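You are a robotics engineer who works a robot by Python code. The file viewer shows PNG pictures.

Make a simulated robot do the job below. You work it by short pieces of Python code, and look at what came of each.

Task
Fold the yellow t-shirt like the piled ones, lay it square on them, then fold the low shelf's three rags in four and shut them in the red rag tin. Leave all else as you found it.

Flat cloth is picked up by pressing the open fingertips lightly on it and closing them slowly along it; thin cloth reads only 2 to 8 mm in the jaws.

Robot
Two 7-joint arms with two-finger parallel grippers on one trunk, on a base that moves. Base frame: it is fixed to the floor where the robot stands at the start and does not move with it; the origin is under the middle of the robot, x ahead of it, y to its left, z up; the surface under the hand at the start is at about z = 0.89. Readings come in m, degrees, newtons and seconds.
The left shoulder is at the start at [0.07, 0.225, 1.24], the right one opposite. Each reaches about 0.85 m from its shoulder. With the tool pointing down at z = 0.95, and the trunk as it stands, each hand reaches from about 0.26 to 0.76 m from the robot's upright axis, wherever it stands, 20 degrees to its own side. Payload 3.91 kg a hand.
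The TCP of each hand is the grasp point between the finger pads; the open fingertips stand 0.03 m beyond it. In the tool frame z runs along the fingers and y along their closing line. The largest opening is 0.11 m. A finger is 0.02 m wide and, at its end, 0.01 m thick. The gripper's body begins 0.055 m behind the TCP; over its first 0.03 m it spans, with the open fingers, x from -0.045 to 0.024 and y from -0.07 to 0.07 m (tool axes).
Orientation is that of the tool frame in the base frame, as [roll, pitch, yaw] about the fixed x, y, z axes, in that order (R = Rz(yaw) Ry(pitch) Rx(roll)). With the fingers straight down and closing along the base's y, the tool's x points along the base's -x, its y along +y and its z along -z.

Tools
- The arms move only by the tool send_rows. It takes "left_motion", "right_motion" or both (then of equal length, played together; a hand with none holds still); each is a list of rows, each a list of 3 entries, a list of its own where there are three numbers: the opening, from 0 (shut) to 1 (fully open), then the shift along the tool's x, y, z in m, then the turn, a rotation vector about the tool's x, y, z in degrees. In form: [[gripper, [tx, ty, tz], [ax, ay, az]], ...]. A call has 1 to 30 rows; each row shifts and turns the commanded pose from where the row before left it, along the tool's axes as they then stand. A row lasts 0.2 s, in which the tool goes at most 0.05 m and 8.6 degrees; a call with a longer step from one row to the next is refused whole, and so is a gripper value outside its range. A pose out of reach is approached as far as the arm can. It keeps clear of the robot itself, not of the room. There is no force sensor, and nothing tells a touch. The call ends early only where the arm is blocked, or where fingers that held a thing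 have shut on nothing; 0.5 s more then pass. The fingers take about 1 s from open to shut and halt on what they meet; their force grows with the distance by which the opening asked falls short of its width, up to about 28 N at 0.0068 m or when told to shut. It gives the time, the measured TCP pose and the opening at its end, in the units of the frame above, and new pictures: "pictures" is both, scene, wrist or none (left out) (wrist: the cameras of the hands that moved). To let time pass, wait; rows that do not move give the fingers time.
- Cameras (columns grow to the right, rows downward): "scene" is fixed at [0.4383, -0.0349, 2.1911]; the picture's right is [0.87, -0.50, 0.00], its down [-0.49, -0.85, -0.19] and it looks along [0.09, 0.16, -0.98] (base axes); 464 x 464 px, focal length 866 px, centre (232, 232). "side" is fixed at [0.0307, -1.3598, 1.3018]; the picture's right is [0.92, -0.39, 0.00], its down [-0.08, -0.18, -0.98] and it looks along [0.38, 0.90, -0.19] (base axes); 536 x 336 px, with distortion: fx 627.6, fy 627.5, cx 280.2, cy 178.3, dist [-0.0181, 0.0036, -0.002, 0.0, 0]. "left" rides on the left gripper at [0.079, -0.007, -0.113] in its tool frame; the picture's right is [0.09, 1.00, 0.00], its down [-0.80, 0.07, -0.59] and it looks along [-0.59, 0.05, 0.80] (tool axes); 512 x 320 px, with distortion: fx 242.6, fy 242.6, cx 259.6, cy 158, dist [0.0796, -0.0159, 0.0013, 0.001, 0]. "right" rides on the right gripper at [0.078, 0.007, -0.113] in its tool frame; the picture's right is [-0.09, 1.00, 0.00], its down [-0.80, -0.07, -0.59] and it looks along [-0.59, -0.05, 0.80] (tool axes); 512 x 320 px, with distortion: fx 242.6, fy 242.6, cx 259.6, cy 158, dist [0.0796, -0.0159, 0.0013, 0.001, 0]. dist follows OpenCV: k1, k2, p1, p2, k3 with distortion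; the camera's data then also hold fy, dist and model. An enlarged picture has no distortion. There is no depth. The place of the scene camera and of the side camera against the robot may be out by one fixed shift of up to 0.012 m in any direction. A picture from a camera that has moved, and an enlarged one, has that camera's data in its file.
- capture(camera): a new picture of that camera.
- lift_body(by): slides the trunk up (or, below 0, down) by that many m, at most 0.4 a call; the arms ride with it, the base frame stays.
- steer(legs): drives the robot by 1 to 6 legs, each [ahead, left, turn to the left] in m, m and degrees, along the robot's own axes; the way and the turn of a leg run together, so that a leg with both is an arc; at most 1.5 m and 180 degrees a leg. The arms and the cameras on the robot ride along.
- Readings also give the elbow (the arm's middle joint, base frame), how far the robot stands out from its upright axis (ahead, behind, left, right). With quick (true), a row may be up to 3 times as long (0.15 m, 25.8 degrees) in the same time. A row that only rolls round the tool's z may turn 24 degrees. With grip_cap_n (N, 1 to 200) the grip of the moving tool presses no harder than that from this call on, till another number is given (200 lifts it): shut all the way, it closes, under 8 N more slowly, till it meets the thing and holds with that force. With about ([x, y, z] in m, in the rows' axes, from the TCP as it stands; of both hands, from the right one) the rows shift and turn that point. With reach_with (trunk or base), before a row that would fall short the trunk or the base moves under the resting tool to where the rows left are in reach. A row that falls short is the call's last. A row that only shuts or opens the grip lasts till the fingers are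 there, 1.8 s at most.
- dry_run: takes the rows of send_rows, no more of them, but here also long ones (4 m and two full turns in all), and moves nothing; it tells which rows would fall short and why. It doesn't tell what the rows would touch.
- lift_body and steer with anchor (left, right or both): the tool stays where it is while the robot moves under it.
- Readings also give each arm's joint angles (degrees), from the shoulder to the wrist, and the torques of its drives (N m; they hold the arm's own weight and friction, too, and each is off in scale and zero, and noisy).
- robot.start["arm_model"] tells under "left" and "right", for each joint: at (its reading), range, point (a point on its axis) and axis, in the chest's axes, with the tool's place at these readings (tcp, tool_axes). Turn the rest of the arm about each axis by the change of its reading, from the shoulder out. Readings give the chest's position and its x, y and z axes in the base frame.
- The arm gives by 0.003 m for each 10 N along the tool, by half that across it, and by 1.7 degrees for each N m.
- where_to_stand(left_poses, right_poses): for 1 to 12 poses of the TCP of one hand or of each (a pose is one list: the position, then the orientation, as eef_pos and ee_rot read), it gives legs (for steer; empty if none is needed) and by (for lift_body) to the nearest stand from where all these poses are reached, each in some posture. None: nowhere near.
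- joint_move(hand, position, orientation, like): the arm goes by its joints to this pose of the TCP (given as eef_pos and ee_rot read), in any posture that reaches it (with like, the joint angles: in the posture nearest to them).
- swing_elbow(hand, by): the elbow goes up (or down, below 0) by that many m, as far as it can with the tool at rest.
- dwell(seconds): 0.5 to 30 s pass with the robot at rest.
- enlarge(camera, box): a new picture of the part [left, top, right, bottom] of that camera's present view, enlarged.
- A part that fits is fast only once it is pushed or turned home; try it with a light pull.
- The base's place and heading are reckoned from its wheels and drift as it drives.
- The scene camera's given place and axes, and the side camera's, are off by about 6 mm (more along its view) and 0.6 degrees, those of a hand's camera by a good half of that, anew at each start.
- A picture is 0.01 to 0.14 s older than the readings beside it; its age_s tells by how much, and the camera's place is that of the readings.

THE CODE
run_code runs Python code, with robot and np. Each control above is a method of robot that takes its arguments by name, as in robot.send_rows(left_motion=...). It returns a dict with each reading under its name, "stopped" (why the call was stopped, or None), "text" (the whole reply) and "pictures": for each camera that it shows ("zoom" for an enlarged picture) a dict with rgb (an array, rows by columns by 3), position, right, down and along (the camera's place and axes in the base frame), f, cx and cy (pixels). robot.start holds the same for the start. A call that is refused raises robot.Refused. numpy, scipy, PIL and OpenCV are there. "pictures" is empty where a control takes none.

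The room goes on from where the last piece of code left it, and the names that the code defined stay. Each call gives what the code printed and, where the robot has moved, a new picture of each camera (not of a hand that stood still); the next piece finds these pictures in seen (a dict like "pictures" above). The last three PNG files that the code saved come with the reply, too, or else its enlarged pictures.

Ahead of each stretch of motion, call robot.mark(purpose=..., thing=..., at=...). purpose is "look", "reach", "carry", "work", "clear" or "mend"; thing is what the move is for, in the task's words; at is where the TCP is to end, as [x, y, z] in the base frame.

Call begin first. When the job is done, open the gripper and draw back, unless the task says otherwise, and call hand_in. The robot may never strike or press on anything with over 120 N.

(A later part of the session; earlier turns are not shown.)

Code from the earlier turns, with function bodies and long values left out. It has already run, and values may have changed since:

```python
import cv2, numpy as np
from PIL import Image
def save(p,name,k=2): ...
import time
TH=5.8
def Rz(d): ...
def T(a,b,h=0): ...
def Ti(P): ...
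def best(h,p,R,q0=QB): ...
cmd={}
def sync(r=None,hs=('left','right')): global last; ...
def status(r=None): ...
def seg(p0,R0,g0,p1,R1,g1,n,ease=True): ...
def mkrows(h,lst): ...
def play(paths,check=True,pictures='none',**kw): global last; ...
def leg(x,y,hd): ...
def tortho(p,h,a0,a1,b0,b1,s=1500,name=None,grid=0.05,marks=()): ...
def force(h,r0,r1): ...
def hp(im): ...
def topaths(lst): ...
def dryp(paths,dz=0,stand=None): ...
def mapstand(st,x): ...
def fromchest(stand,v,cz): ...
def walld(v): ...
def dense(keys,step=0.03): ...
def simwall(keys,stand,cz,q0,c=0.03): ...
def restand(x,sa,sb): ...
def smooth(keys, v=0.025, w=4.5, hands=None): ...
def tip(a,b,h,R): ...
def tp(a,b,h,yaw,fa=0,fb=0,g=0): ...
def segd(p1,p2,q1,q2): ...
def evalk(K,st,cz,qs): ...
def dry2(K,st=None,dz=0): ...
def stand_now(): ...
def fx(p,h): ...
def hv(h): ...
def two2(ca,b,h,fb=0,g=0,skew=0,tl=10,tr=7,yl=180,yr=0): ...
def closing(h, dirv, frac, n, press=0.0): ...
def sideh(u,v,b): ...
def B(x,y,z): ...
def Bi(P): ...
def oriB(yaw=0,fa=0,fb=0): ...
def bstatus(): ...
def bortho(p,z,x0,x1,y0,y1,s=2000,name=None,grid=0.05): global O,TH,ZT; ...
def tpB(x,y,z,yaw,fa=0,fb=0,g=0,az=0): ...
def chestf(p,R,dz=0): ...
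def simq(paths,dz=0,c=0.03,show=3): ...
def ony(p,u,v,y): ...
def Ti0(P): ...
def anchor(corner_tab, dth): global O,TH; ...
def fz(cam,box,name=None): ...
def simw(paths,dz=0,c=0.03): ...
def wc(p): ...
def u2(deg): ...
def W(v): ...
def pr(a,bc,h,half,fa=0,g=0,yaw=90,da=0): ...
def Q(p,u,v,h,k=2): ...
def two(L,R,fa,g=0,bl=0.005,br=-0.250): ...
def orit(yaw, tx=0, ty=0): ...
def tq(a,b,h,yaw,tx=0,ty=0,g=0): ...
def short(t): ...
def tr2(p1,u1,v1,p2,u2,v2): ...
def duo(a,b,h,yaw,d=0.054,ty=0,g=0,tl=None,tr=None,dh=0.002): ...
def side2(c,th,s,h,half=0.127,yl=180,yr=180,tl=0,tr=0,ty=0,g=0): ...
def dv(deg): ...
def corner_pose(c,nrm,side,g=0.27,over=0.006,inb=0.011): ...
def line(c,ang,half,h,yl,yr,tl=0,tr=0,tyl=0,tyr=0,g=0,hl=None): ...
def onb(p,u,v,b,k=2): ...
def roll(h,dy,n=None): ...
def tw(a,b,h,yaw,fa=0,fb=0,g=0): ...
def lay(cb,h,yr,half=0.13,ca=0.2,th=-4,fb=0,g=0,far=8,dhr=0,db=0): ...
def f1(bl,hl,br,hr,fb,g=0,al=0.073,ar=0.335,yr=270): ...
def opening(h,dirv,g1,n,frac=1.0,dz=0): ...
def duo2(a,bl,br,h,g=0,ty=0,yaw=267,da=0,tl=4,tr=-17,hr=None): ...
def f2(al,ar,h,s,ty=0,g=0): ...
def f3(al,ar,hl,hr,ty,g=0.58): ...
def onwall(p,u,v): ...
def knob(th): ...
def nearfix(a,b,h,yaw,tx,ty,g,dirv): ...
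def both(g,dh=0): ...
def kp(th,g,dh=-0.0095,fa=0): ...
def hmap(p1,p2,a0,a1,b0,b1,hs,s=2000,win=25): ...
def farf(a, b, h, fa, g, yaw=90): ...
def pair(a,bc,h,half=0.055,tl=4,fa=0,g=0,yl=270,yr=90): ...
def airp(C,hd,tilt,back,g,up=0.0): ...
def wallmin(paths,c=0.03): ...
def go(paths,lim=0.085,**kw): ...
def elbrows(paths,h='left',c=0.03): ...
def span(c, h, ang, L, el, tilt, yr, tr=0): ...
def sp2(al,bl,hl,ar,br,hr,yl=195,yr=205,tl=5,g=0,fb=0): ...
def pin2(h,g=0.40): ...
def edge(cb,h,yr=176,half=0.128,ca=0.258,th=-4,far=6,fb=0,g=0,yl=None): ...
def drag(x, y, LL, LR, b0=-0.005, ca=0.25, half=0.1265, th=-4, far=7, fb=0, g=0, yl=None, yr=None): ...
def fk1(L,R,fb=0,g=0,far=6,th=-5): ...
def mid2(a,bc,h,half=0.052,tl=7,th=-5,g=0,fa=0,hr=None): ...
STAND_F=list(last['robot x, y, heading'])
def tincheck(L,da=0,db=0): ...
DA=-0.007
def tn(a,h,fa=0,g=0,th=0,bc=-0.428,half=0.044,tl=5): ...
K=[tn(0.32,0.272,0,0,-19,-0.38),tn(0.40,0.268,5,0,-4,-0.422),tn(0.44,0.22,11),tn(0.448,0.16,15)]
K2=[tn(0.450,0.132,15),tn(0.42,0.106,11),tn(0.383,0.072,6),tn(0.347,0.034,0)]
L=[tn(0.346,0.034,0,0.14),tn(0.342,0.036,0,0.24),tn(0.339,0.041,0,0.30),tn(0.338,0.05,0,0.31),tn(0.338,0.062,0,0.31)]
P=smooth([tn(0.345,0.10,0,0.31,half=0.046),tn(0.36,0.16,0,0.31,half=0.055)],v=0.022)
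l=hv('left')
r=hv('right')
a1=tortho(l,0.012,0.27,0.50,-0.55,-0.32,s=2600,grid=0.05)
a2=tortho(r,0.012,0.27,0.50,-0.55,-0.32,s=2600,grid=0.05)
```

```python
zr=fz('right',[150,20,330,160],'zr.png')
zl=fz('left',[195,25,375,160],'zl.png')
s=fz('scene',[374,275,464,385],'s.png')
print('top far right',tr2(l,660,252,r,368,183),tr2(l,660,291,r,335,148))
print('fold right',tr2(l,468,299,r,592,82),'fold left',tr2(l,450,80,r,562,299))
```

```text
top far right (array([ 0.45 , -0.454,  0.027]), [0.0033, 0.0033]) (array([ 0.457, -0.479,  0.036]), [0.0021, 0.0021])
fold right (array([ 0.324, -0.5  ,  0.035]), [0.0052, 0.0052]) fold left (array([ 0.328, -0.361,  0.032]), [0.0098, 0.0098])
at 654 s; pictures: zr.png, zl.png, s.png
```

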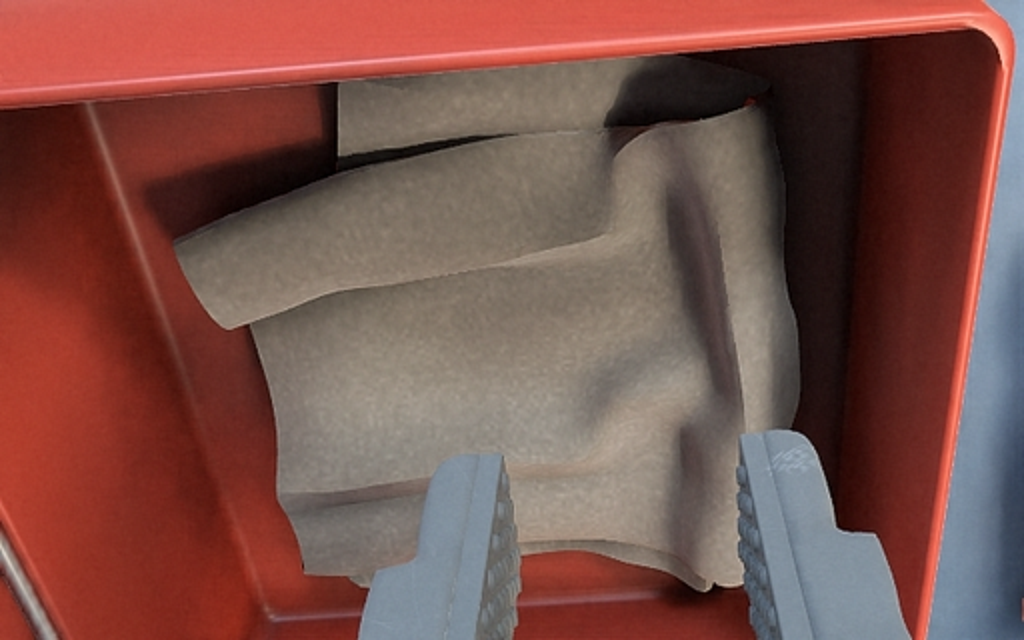

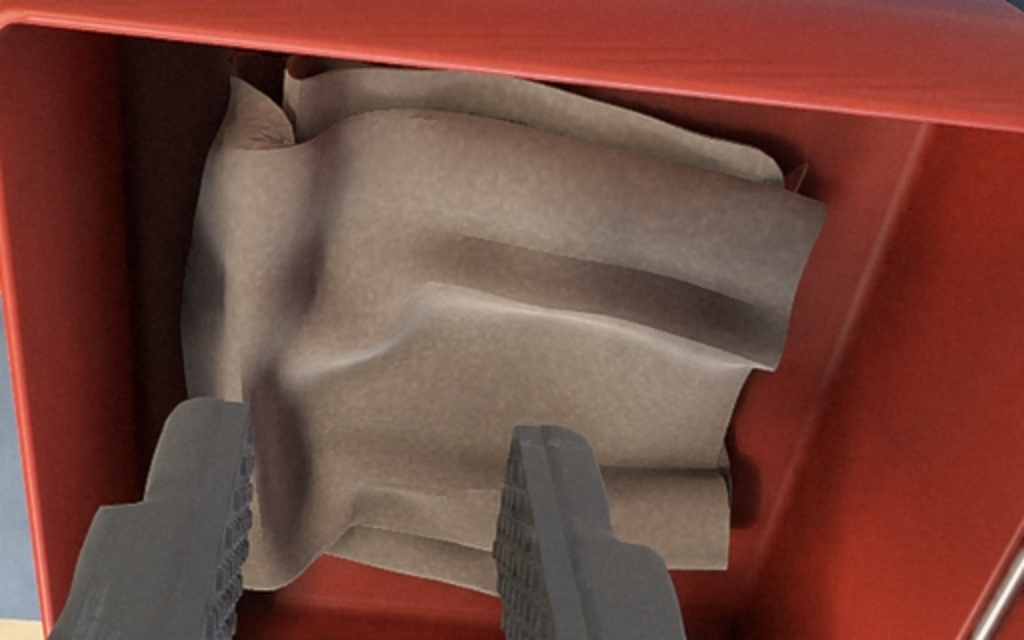

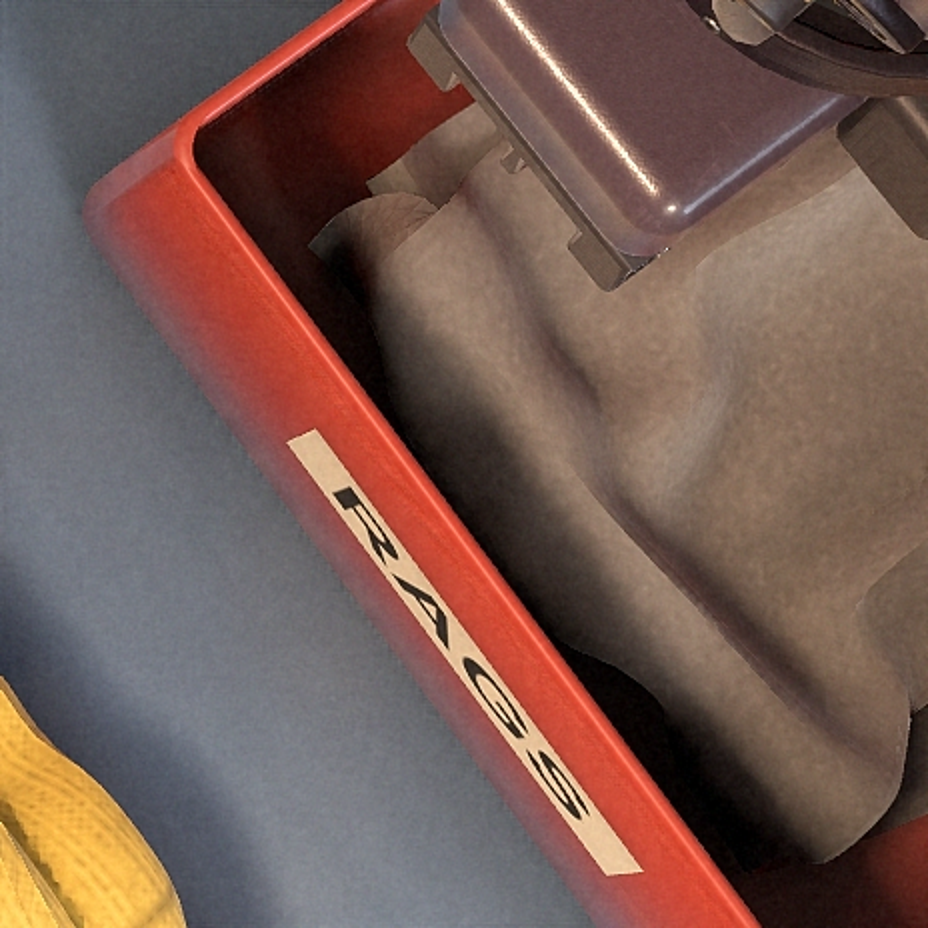

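```python
robot.mark(purpose='reach',thing='pink rag',at=T(0.2,0.17,0.03).round(3).tolist())
print(leg(*STAND_F))
rr=robot.steer(legs=[leg(0.209,0.0766,19.2)]);sync(rr);status();print(stand_now())
s=fz('scene',[45,20,225,200],'s.png')
z=fz('side',[145,160,245,222],'z.png')
l=hv('left');save(l,'l.png')
```

```text
[0.00569196904767632, 0.00017412068802454342, 31.7]
t 656.1 stopped None base [0.2124, 0.0741, 19.0] chest z 1.4204
  left tab [ 0.363 -0.072  0.19 ] rot [179.8, 4.8, 124.7] gap 0.0331 lag [0. 0. 0.] q [  94    3 -114   66  -65   14   82] elb [0.49, 0.404, 1.435]
  right tab [ 0.423 -0.17   0.19 ] rot [-179.8, 4.9, -55.4] gap 0.0328 lag [0. 0. 0.] q [  98   19 -121   69  -62   21   37] elb [0.65, -0.097, 1.451]
(np.float64(-0.17293884311418925), np.float64(-0.20446643421366217), 15.8)
at 656 s; pictures: scene, right, left, side, s.png, z.png, l.png
```

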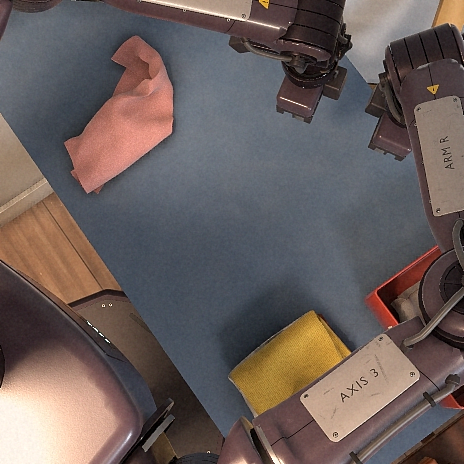

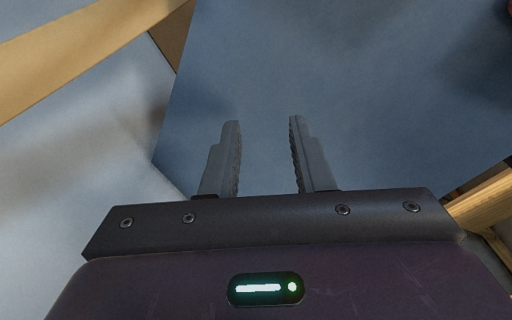

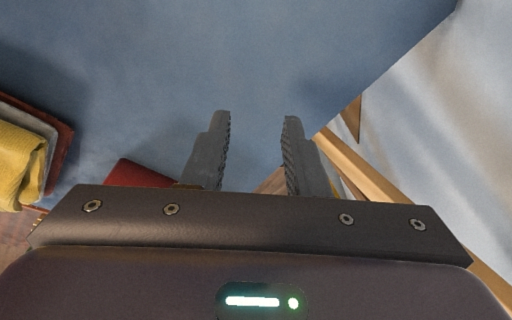

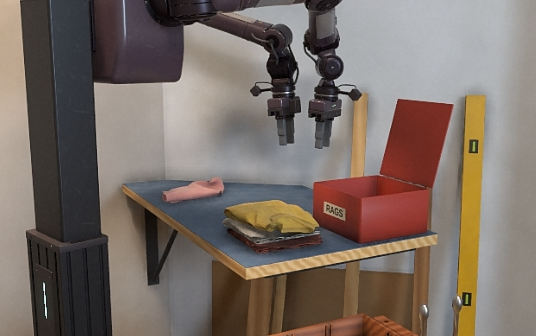

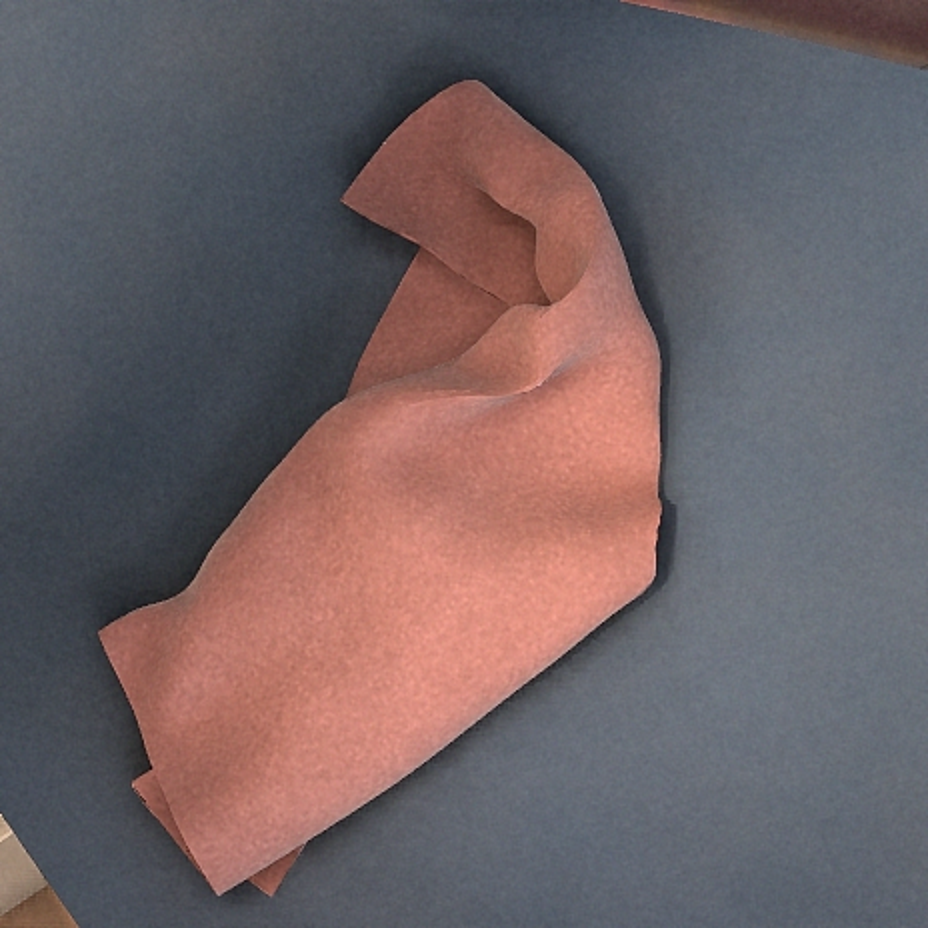

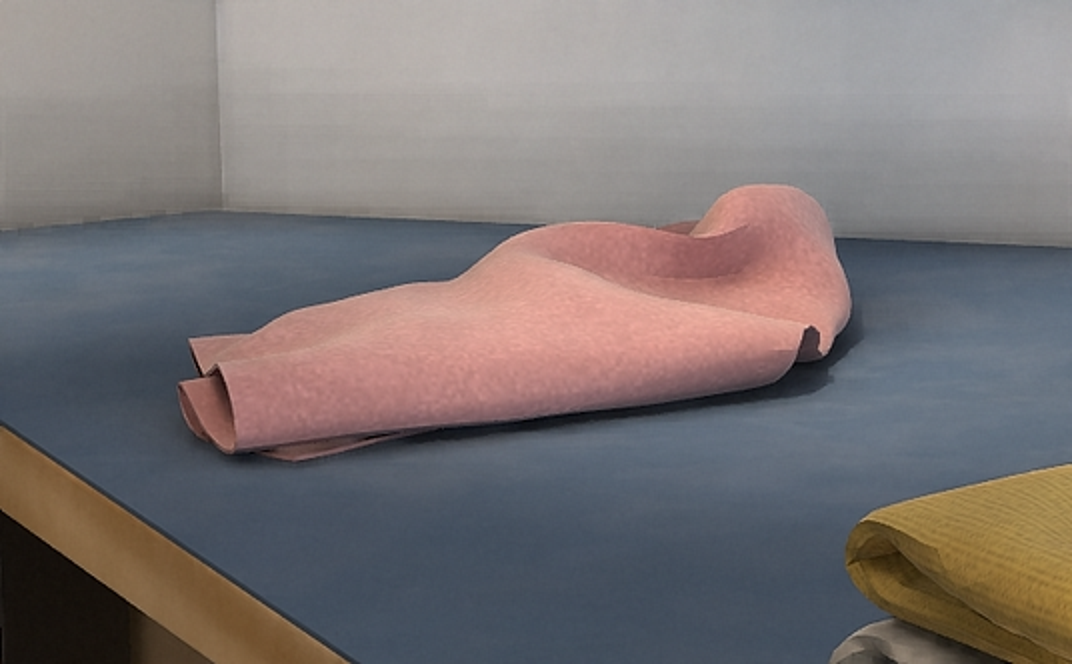

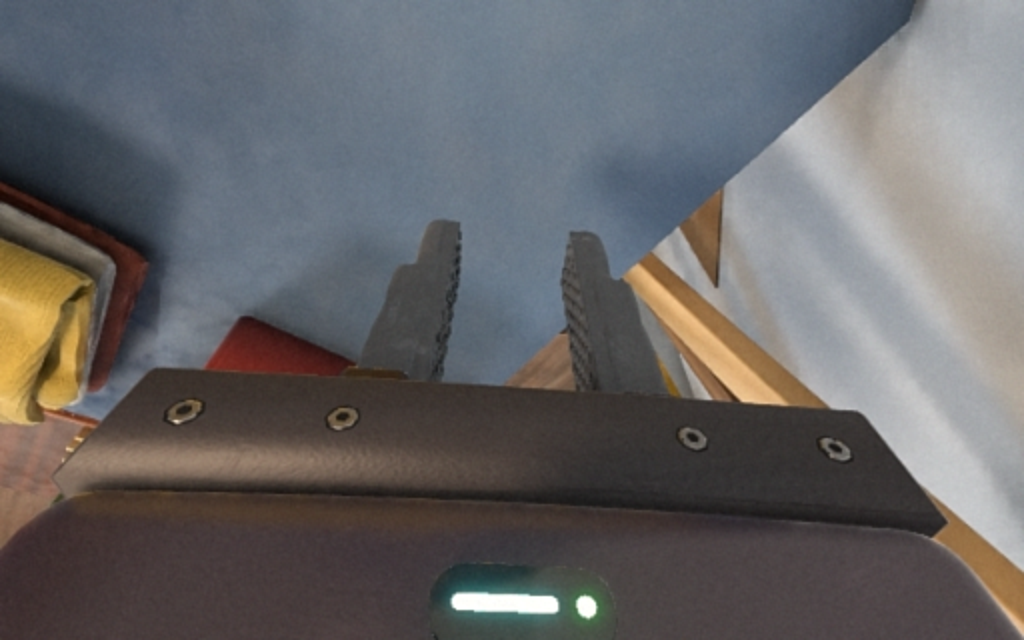

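```python
for hh in (0.003,0.02,0.035): print(hh,Q(s,343,200,hh),Q(s,420,110,hh),Q(s,470,80,hh),Q(s,420,246,hh),Q(s,510,305,hh))
def bodywall(L):
    w=1
    for p,R,g in L:
        for x in (-.045,.03):
            for y in (-.073,.073):
                for z in (-.055,-.115):w=min(w,walld(Ti(p+R@np.array([x,y,z]))))
        for y in(-.025,.025):w=min(w,walld(Ti(p+R@np.array([.1,y,-.125]))))
    return round(w,3)
K=[{'left':tq(0.28,0.04,0.15,215,0,0,0.4),'right':tp(0.38,-0.2,0.16,130,0,0,0.4)},{'left':tq(0.225,0.13,0.11,130,10,0,0.4),'right':tp(0.35,-0.22,0.16,150,0,0,0.4)},{'left':tq(0.222,0.165,0.075,105,15,0,0.4),'right':tp(0.34,-0.225,0.16,155,0,0,0.4)}]
print(short(dry2(K+[{'left':tq(0.228,0.185,0.0,105,15,0,0.4),'right':tp(0.34,-0.225,0.16,155,0,0,0.4)}])))
P=smooth(K,v=0.026,w=8);simw(P);print(elbrows(P),bodywall(P['left']),bodywall([tq(0.228,0.185,0.0,105,15,0,0.4)]),len(P['left']))
```

```text
0.003 [0.194 0.207 0.003] [0.23  0.218 0.003] [0.248 0.217 0.003] [0.205 0.181 0.003] [0.217 0.149 0.003]
0.02 [0.192 0.2   0.02 ] [0.227 0.211 0.02 ] [0.245 0.21  0.02 ] [0.203 0.174 0.02 ] [0.214 0.143 0.02 ]
0.035 [0.19  0.194 0.035] [0.225 0.204 0.035] [0.243 0.203 0.035] [0.201 0.168 0.035] [0.212 0.137 0.035]
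every row is in reach
left err 0.000 marg 6 elbow-wall 0.167 wrist-wall 0.125 cam-wall 0.077 [  99.   24. -139.   90.  -58.    2. -116.]
right err 0.000 marg 20 elbow-wall 0.516 wrist-wall 0.239 cam-wall 0.270 [ 105.   30. -125.   97.  -62.    9.   16.]
[0.216, 0.211, 0.206, 0.202, 0.199, 0.197, 0.194, 0.192, 0.191, 0.189, 0.188, 0.187, 0.186, 0.185, 0.185, 0.184, 0.182, 0.18, 0.179, 0.177, 0.175, 0.173, 0.171, 0.172, 0.171, 0.17, 0.167] 0.04 0.021 27
at 656 s; pictures: scene, side
```

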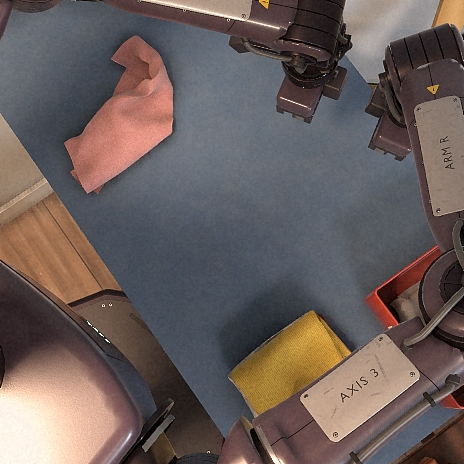

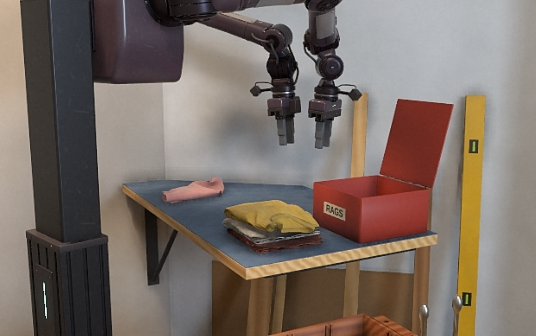

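```python
robot.mark(purpose='reach',thing='pink rag',at=T(0.22,0.185,0.03).round(3).tolist())
K=[{'left':tq(0.27,0.03,0.15,210,0,0,0.4)},{'left':tq(0.215,0.125,0.115,125,12,0,0.4)},{'left':tq(0.212,0.168,0.08,100,22,0,0.4)}]
P=smooth(K,v=0.026,w=8);print(bodywall(P['left']))
print(go(P));status()
l=hv('left');save(l,'l.png')
zl=fz('left',[170,20,370,170],'zl.png')
```

```text
0.054
True
t 662.1 stopped None base [0.2124, 0.0741, 19.0] chest z 1.4252
  left tab [0.213 0.158 0.108] rot [179.8, 22.0, -76.8] gap 0.0421 lag [-0.9  1.4 -0.1] q [  93   24 -131   90  -69   -8 -119] elb [0.432, 0.506, 1.429]
  right tab [ 0.422 -0.168  0.19 ] rot [-179.9, 4.8, -55.4] gap 0.0328 lag [-0.5  1.8  0.3] q [  98   18 -121   68  -62   20   37] elb [0.65, -0.095, 1.453]
at 662 s; pictures: scene, left, side, l.png, zl.png
```

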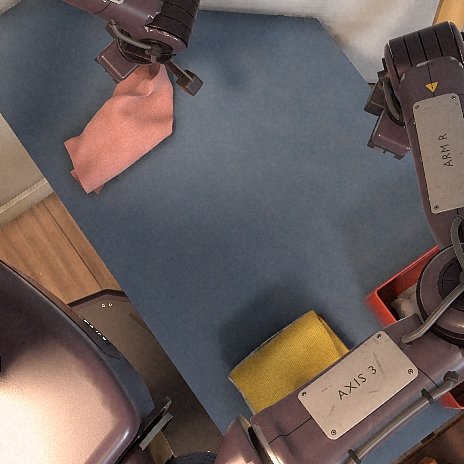

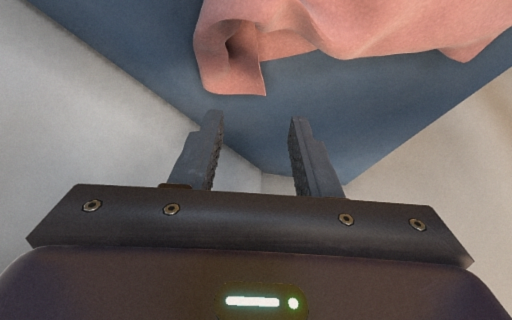

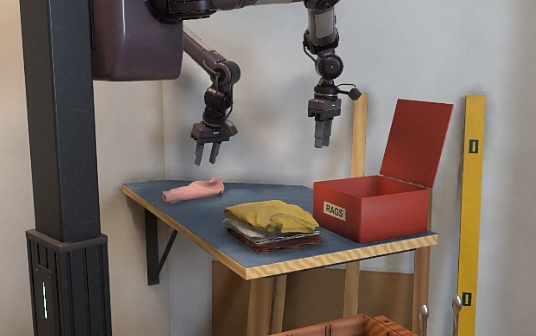

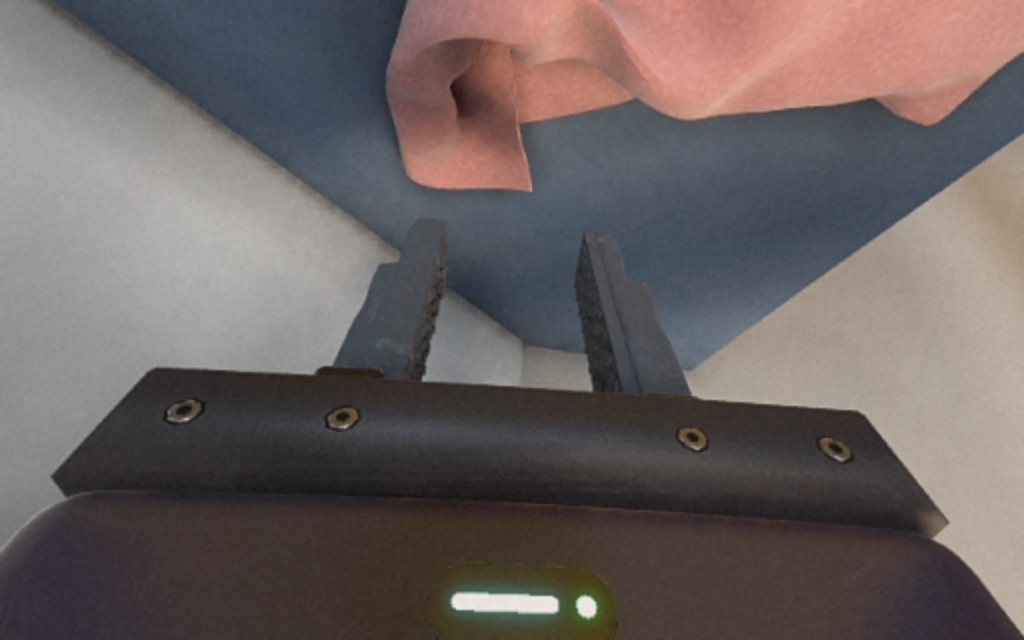

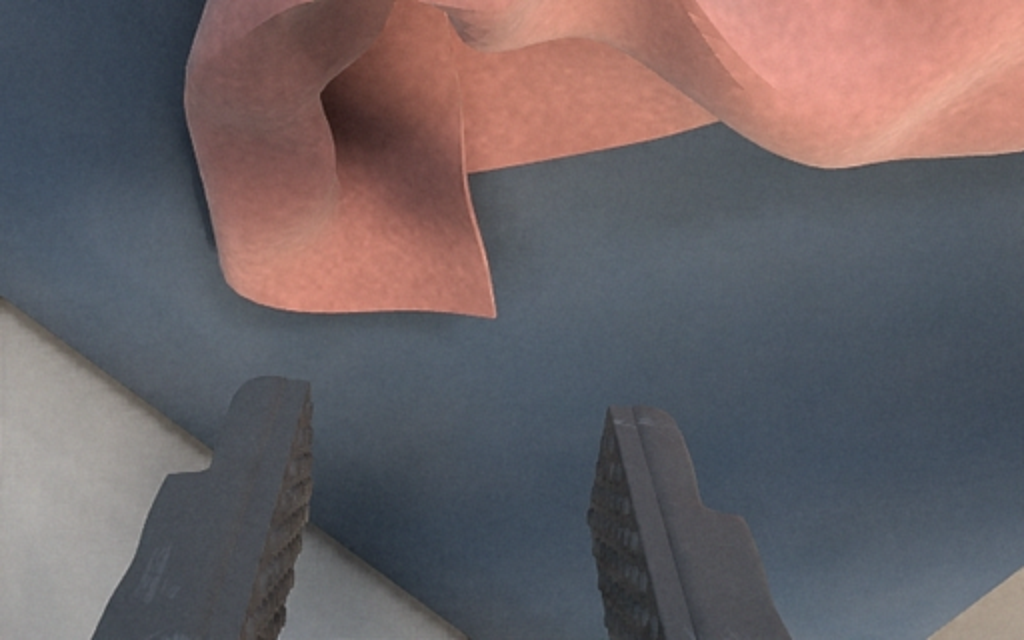

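```python
print('B',tr2(zl,495,317,s,343,200))
print('bend',tr2(zl,232,285,s,470,80), tr2(zl,300,311,s,425,103))
print('edge',tr2(zl,467,170,s,440,258), tr2(zl,455,60,s,500,298))
print('under edge',tr2(zl,600,149,s,380,318), Q(zl,600,149,0.003),Q(s,380,318,0.003))
print('hump tip',tr2(zl,338,190,s,485,190))
```

```text
B (array([0.194, 0.205, 0.012]), [0.0015, 0.0015])
bend (array([0.25 , 0.215, 0.009]), [0.0024, 0.0024]) (array([0.234, 0.217, 0.01 ]), [0.0027, 0.0027])
edge (array([0.209, 0.174, 0.006]), [0.0016, 0.0016]) (array([0.216, 0.154, 0.005]), [0.0017, 0.0017])
under edge (array([ 0.183,  0.173, -0.007]), [0.0001, 0.0001]) [0.186 0.166 0.003] [0.182 0.169 0.003]
hump tip (array([0.232, 0.182, 0.011]), [0.0018, 0.0018])
at 662 s; pictures: none, as the robot has not moved
```

```python
Bc=np.array([0.194,0.205]);e1=np.array([np.cos(np.radians(15)),np.sin(np.radians(15))]);e2=np.array([np.cos(np.radians(-75)),np.sin(np.radians(-75))])
inner=Bc+0.029*e1+0.011*e2;g=0.38;c=inner-e1*g*0.055
for t in (10,14,18):print(t,bodywall([tq(c[0],c[1],0,105,t,0,g),tq(inner[0],inner[1],0,105,t,0,g)]))
t=14
K=[{'left':tq(c[0]+0.002,c[1]-0.006,0.035,104,t+2,0,g)},{'left':tq(c[0],c[1],0.0005,105,t,0,g)}]
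P=smooth(K,v=0.015,w=4);print(bodywall(P['left']))
print(go(P));status()
l=hv('left');save(l,'l.png')
```

```text
10 0.005
14 0.009
18 0.013
0.026
True
t 664.1 stopped None base [0.2124, 0.0741, 19.0] chest z 1.418
  left tab [0.206 0.191 0.033] rot [-179.6, 14.1, -71.5] gap 0.0421 lag [-0.7  1.7  3.4] q [  80   34 -123   81  -61  -12 -131] elb [0.393, 0.538, 1.364]
  right tab [ 0.421 -0.168  0.191] rot [-179.8, 4.8, -55.3] gap 0.0328 lag [-1.6  1.2  0.8] q [  98   19 -121   69  -62   21   37] elb [0.649, -0.096, 1.449]
at 664 s; pictures: scene, left, side, l.png
```

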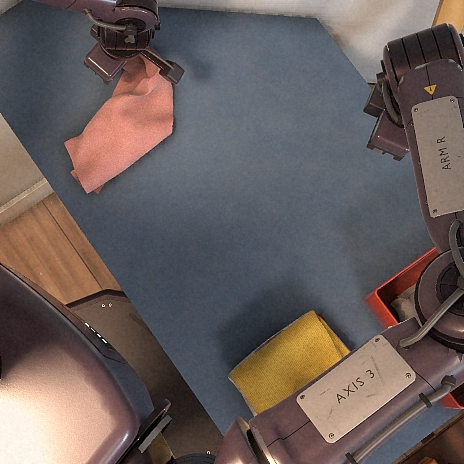

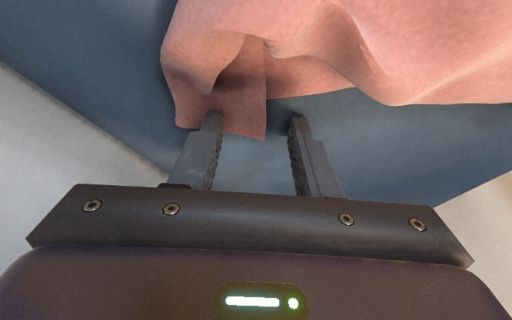

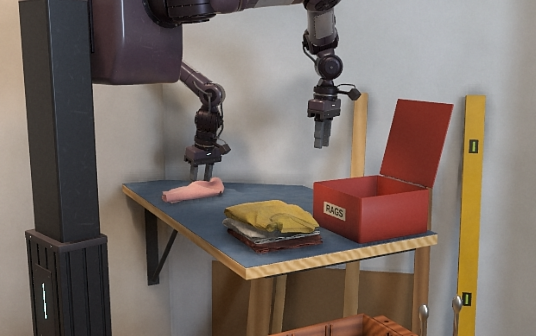

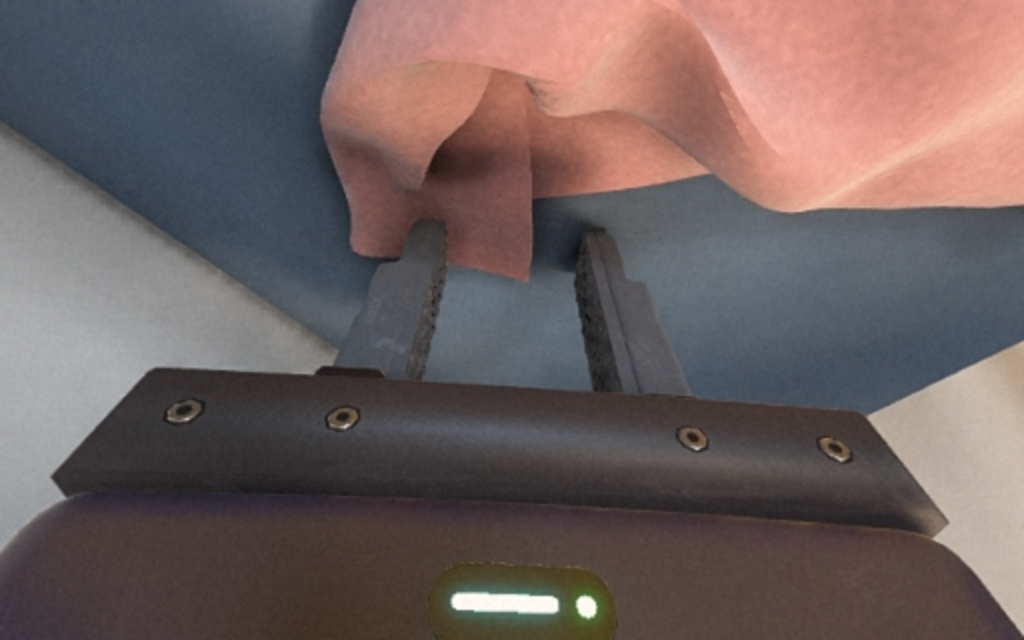

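```python
L=closing('left',dv(15),0.3,9);print(bodywall(L))
print(play({'left':L}));status()
l=hv('left');save(l,'l0.png')
p,R=cmd['left']
P=smooth([{'left':(p+Rz(TH)@np.array([-0.004,-0.012,0.04]),R,0)}],v=0.014)
print(go(P));status()
l=hv('left');save(l,'l.png')
```

```text
0.022
True
t 668.3 stopped None base [0.2124, 0.0741, 19.0] chest z 1.4178
  left tab [0.212 0.193 0.033] rot [-179.6, 13.9, -71.6] gap 0.0023 lag [0.6 1.7 3.5] q [  80   33 -123   80  -61  -11 -131] elb [0.395, 0.536, 1.364]
  right tab [ 0.422 -0.168  0.19 ] rot [-179.9, 4.8, -55.3] gap 0.0328 lag [-1.   1.6  0.3] q [  98   18 -121   69  -62   21   37] elb [0.649, -0.096, 1.449]
True
t 670.4 stopped None base [0.2124, 0.0741, 19.0] chest z 1.4178
  left tab [0.208 0.178 0.069] rot [-179.9, 13.9, -71.6] gap 0.0023 lag [ 0.2 -0.4 -0.9] q [  84   35 -121   87  -66  -12 -127] elb [0.391, 0.544, 1.383]
  right tab [ 0.422 -0.167  0.19 ] rot [-179.9, 4.8, -55.3] gap 0.0328 lag [-0.7  2.2  0.3] q [  98   19 -121   69  -62   21   37] elb [0.649, -0.097, 1.45]
at 670 s; pictures: scene, left, side, l0.png, l.png
```

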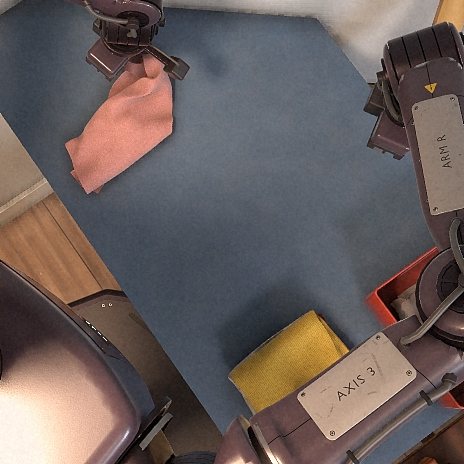

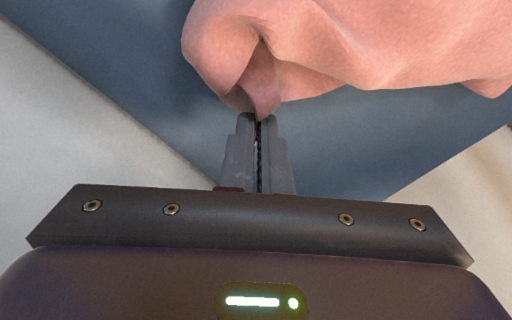

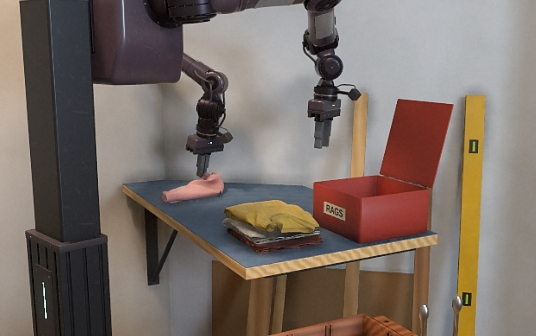

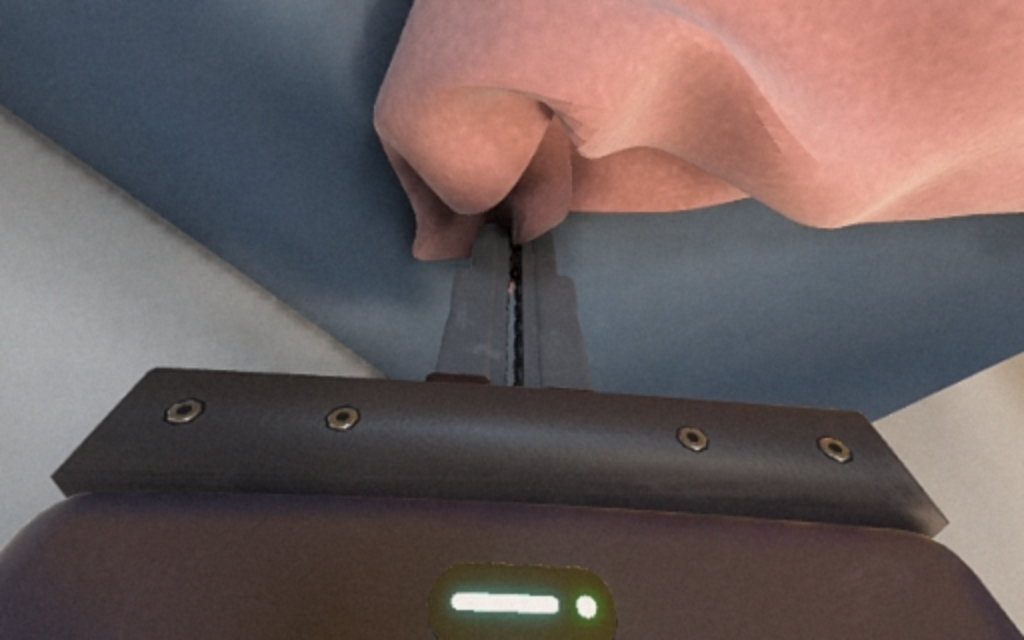

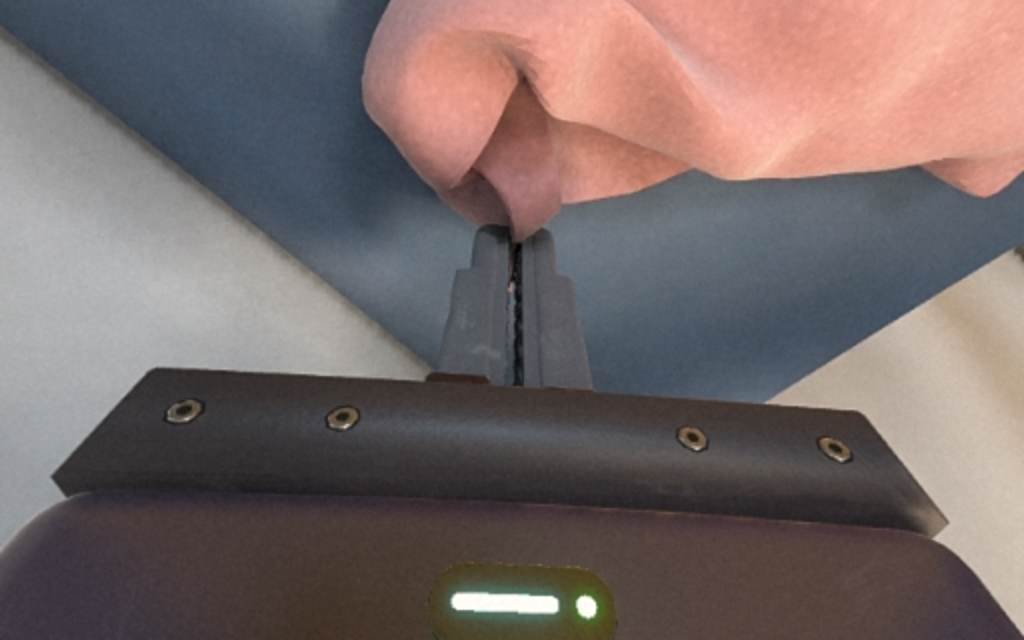

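```python
robot.mark(purpose='carry',thing='pink rag',at=T(0.24,-0.04,0.45).round(3).tolist())
K=[{'left':tq(0.20,0.14,0.14,115,8,0,0)},{'left':tq(0.20,0.08,0.30,145,0,0,0)},{'left':tp(0.23,-0.03,0.42,176,8,0,0)}]
print(short(dry2(K)))
P=smooth(K,v=0.028,w=6);simw(P);print(bodywall(P['left']))
print(go(P));status()
time.sleep(1.5)
z=fz('side',[170,45,350,205],'z.png')
s=fz('scene',[110,20,370,280],'s.png')
l=hv('left');save(l,'l.png')
```

```text
every row is in reach
left err 0.000 marg 4 elbow-wall 0.102 wrist-wall 0.122 cam-wall 0.181 [ 137.   25. -108.  111.  -74.   33.  -25.]
0.037
True
t 674.7 stopped None base [0.2124, 0.0741, 19.0] chest z 1.4172
  left tab [ 0.226 -0.03   0.449] rot [-179.7, -8.0, -0.9] gap 0.002 lag [ 0.3  0.4 -0.5] q [ 140   25 -111  111  -71   34  -24] elb [0.346, 0.474, 1.6259]
  right tab [ 0.422 -0.168  0.19 ] rot [-179.9, 4.8, -55.3] gap 0.0328 lag [-0.7  1.7  0.1] q [  98   19 -121   69  -63   21   37] elb [0.649, -0.096, 1.449]
at 677 s; pictures: scene, left, side, z.png, s.png, l.png
```

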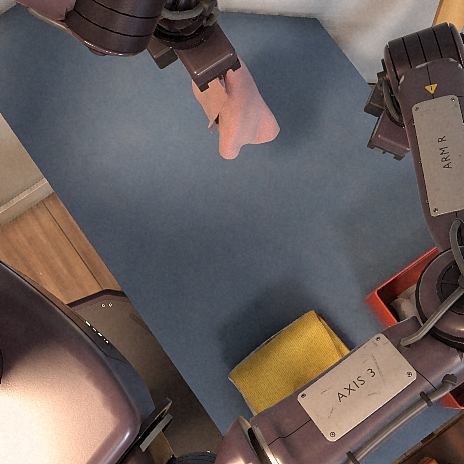

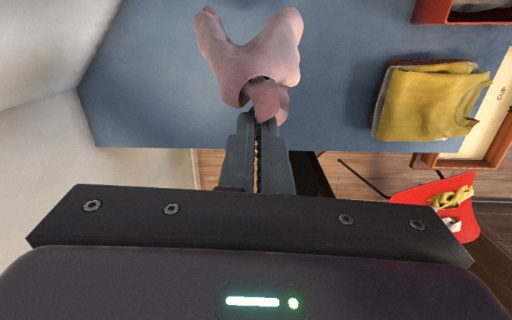

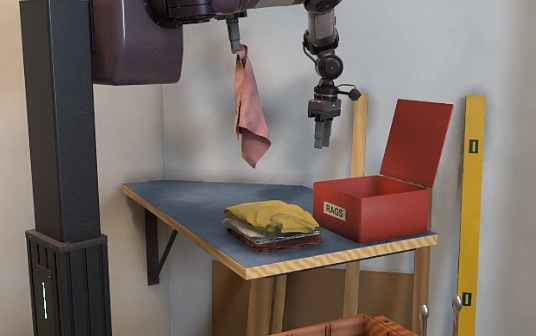

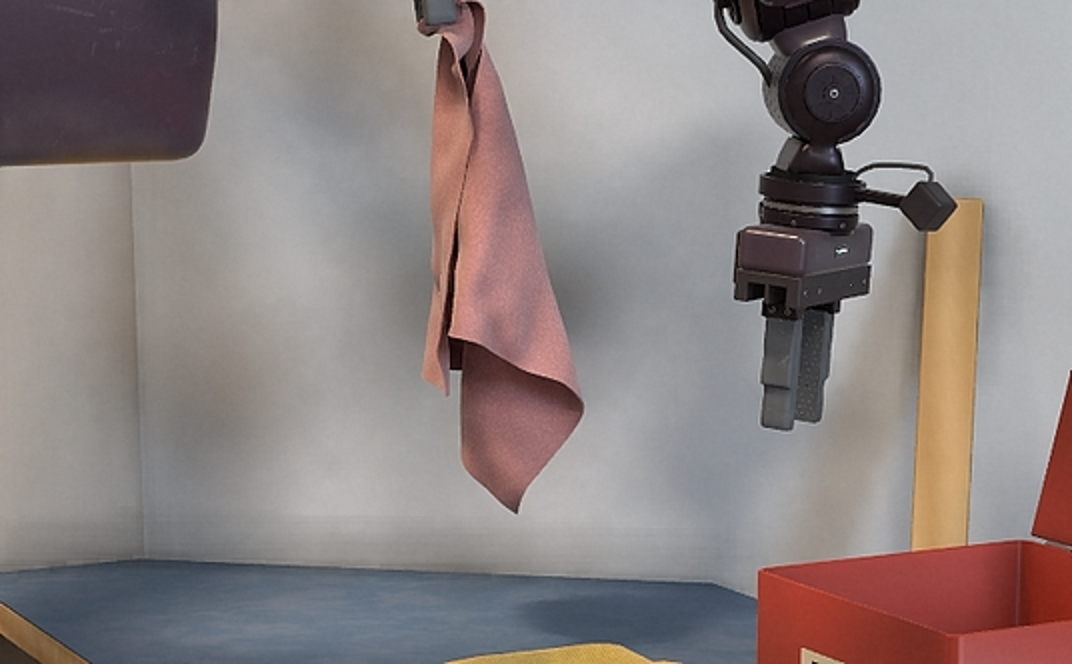

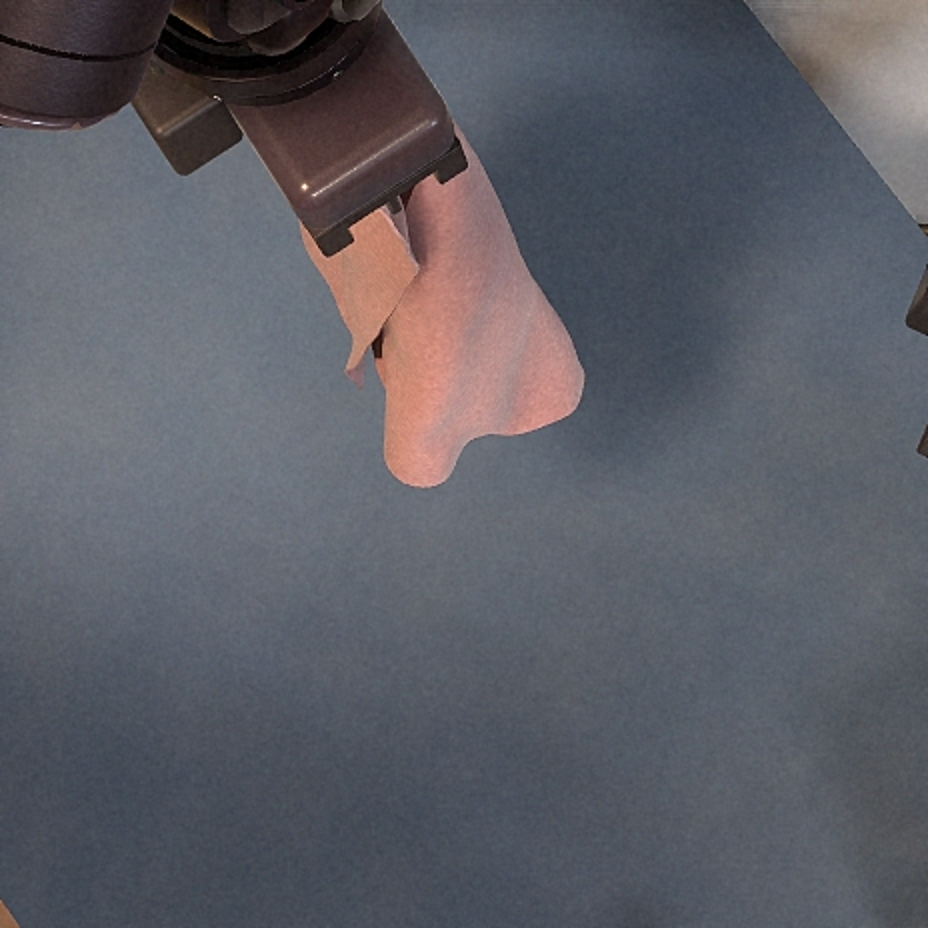

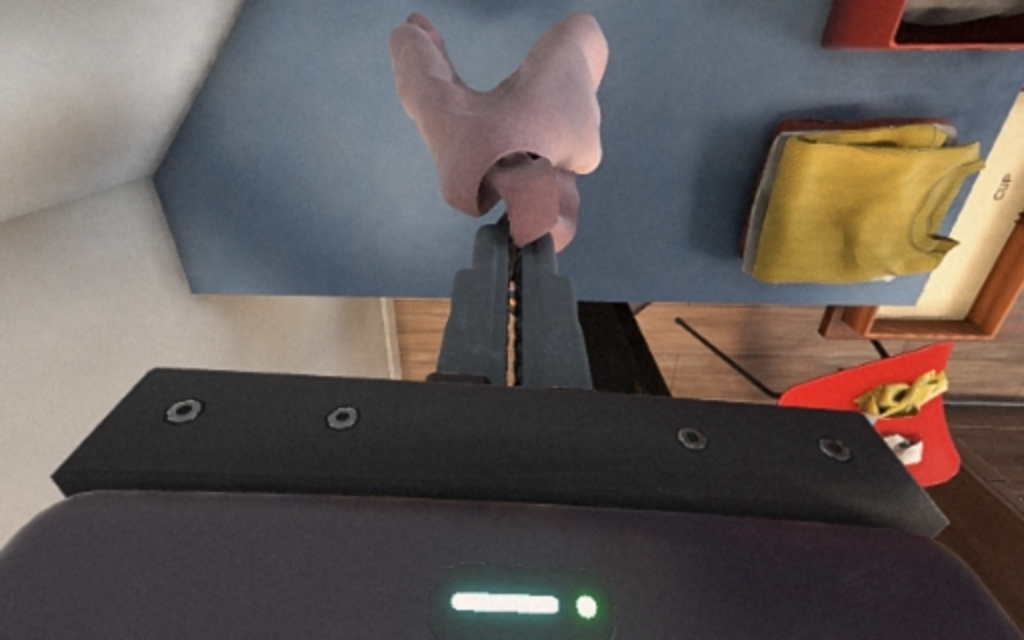

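```python
z1=fz('side',[215,40,275,78],'z1.png')
z2=fz('side',[210,110,300,172],'z2.png')
zl=fz('left',[200,55,320,130],'zl.png')
```

```text
at 680 s; pictures: z1.png, z2.png, zl.png
```

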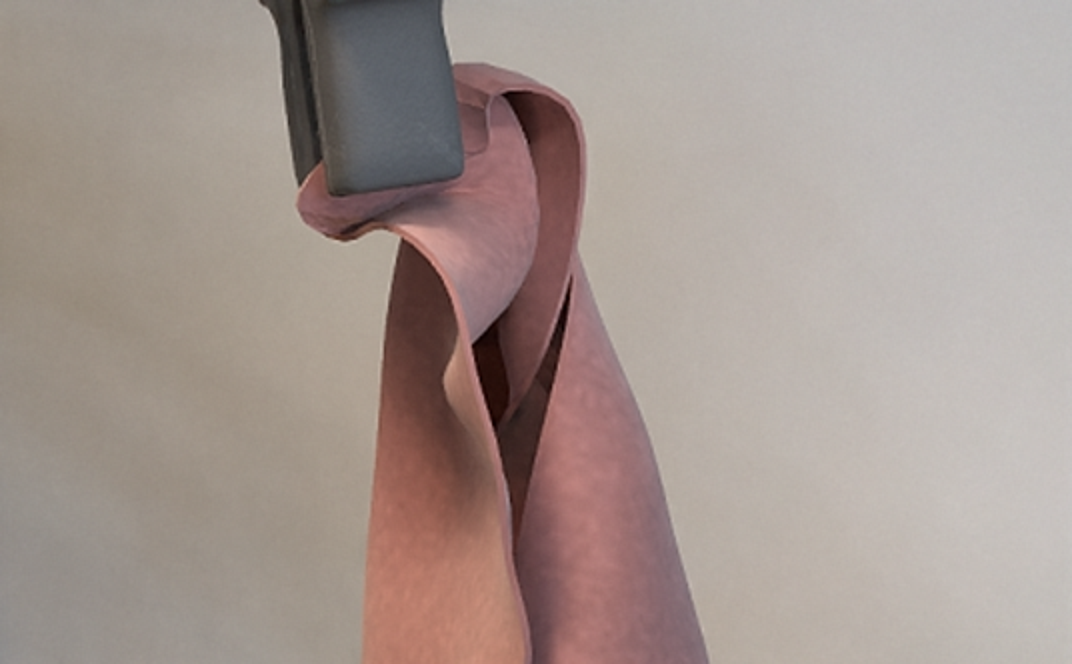

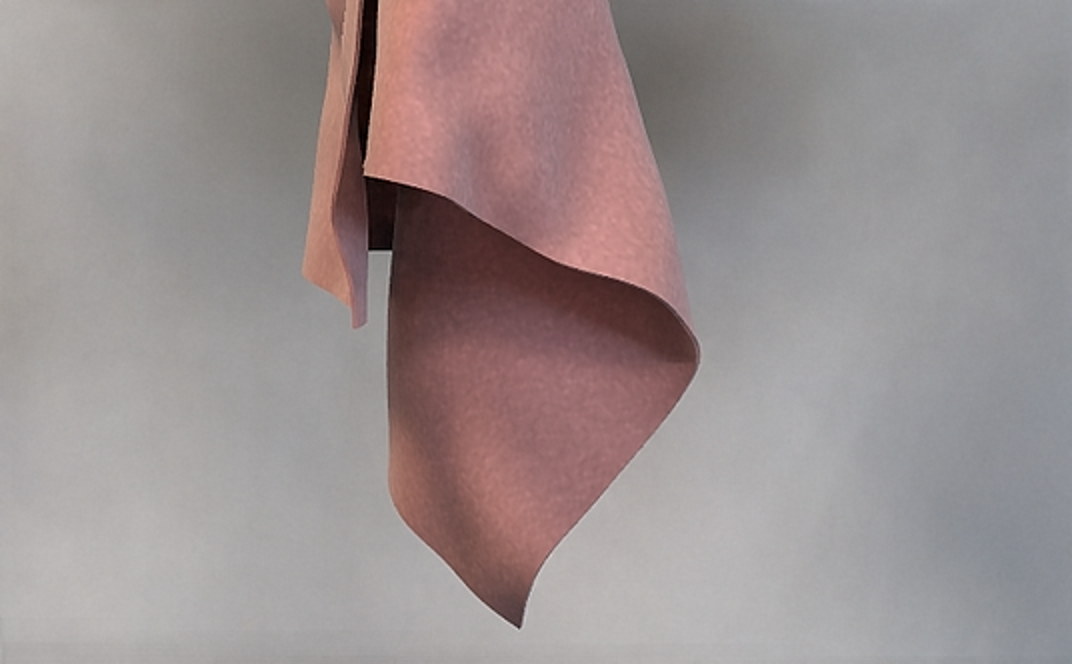

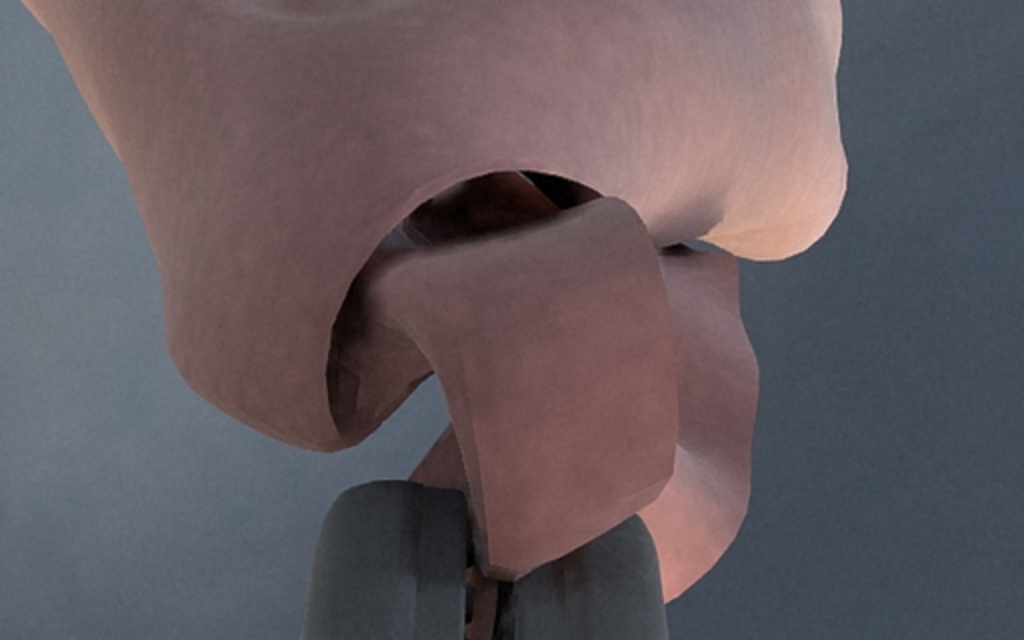

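```python
o=(-33,15)
def sd_(u,v):return (u+o[0],v+o[1])
print('X',tr2(z2,*sd_(358,327),s,360,387),tr2(z2,*sd_(303,272),s,345,372))
print('Y',tr2(z2,*sd_(365,172),s,378,365),tr2(z2,*sd_(365,172),s,385,440))
print('lobe1',tr2(z2,*sd_(430,192),s,425,487))
print('lobe2',tr2(z2,*sd_(698,355),s,583,385))
print('bottom',[onb(z2,*sd_(520,628),bb) for bb in (0.0,-0.03,-0.06)])
ss=fz('scene',[185,70,285,170],'s.png')
zl=fz('left',[180,0,340,130],'zl.png')
```

```text
X (array([ 0.23 , -0.026,  0.173]), [0.0025, 0.0025]) (array([ 0.223, -0.02 ,  0.187]), [0.0021, 0.0021])
Y (array([ 0.232, -0.033,  0.214]), [0.0003, 0.0003]) (array([ 0.218, -0.059,  0.217]), [0.0018, 0.0018])
lobe1 (array([ 0.223, -0.083,  0.214]), [0.0043, 0.0043])
lobe2 (array([ 0.303, -0.074,  0.166]), [0.0043, 0.0043])
bottom [array([0.292, 0.   , 0.084]), array([ 0.277, -0.03 ,  0.09 ]), array([ 0.262, -0.06 ,  0.096])]
at 680 s; pictures: s.png, zl.png
```

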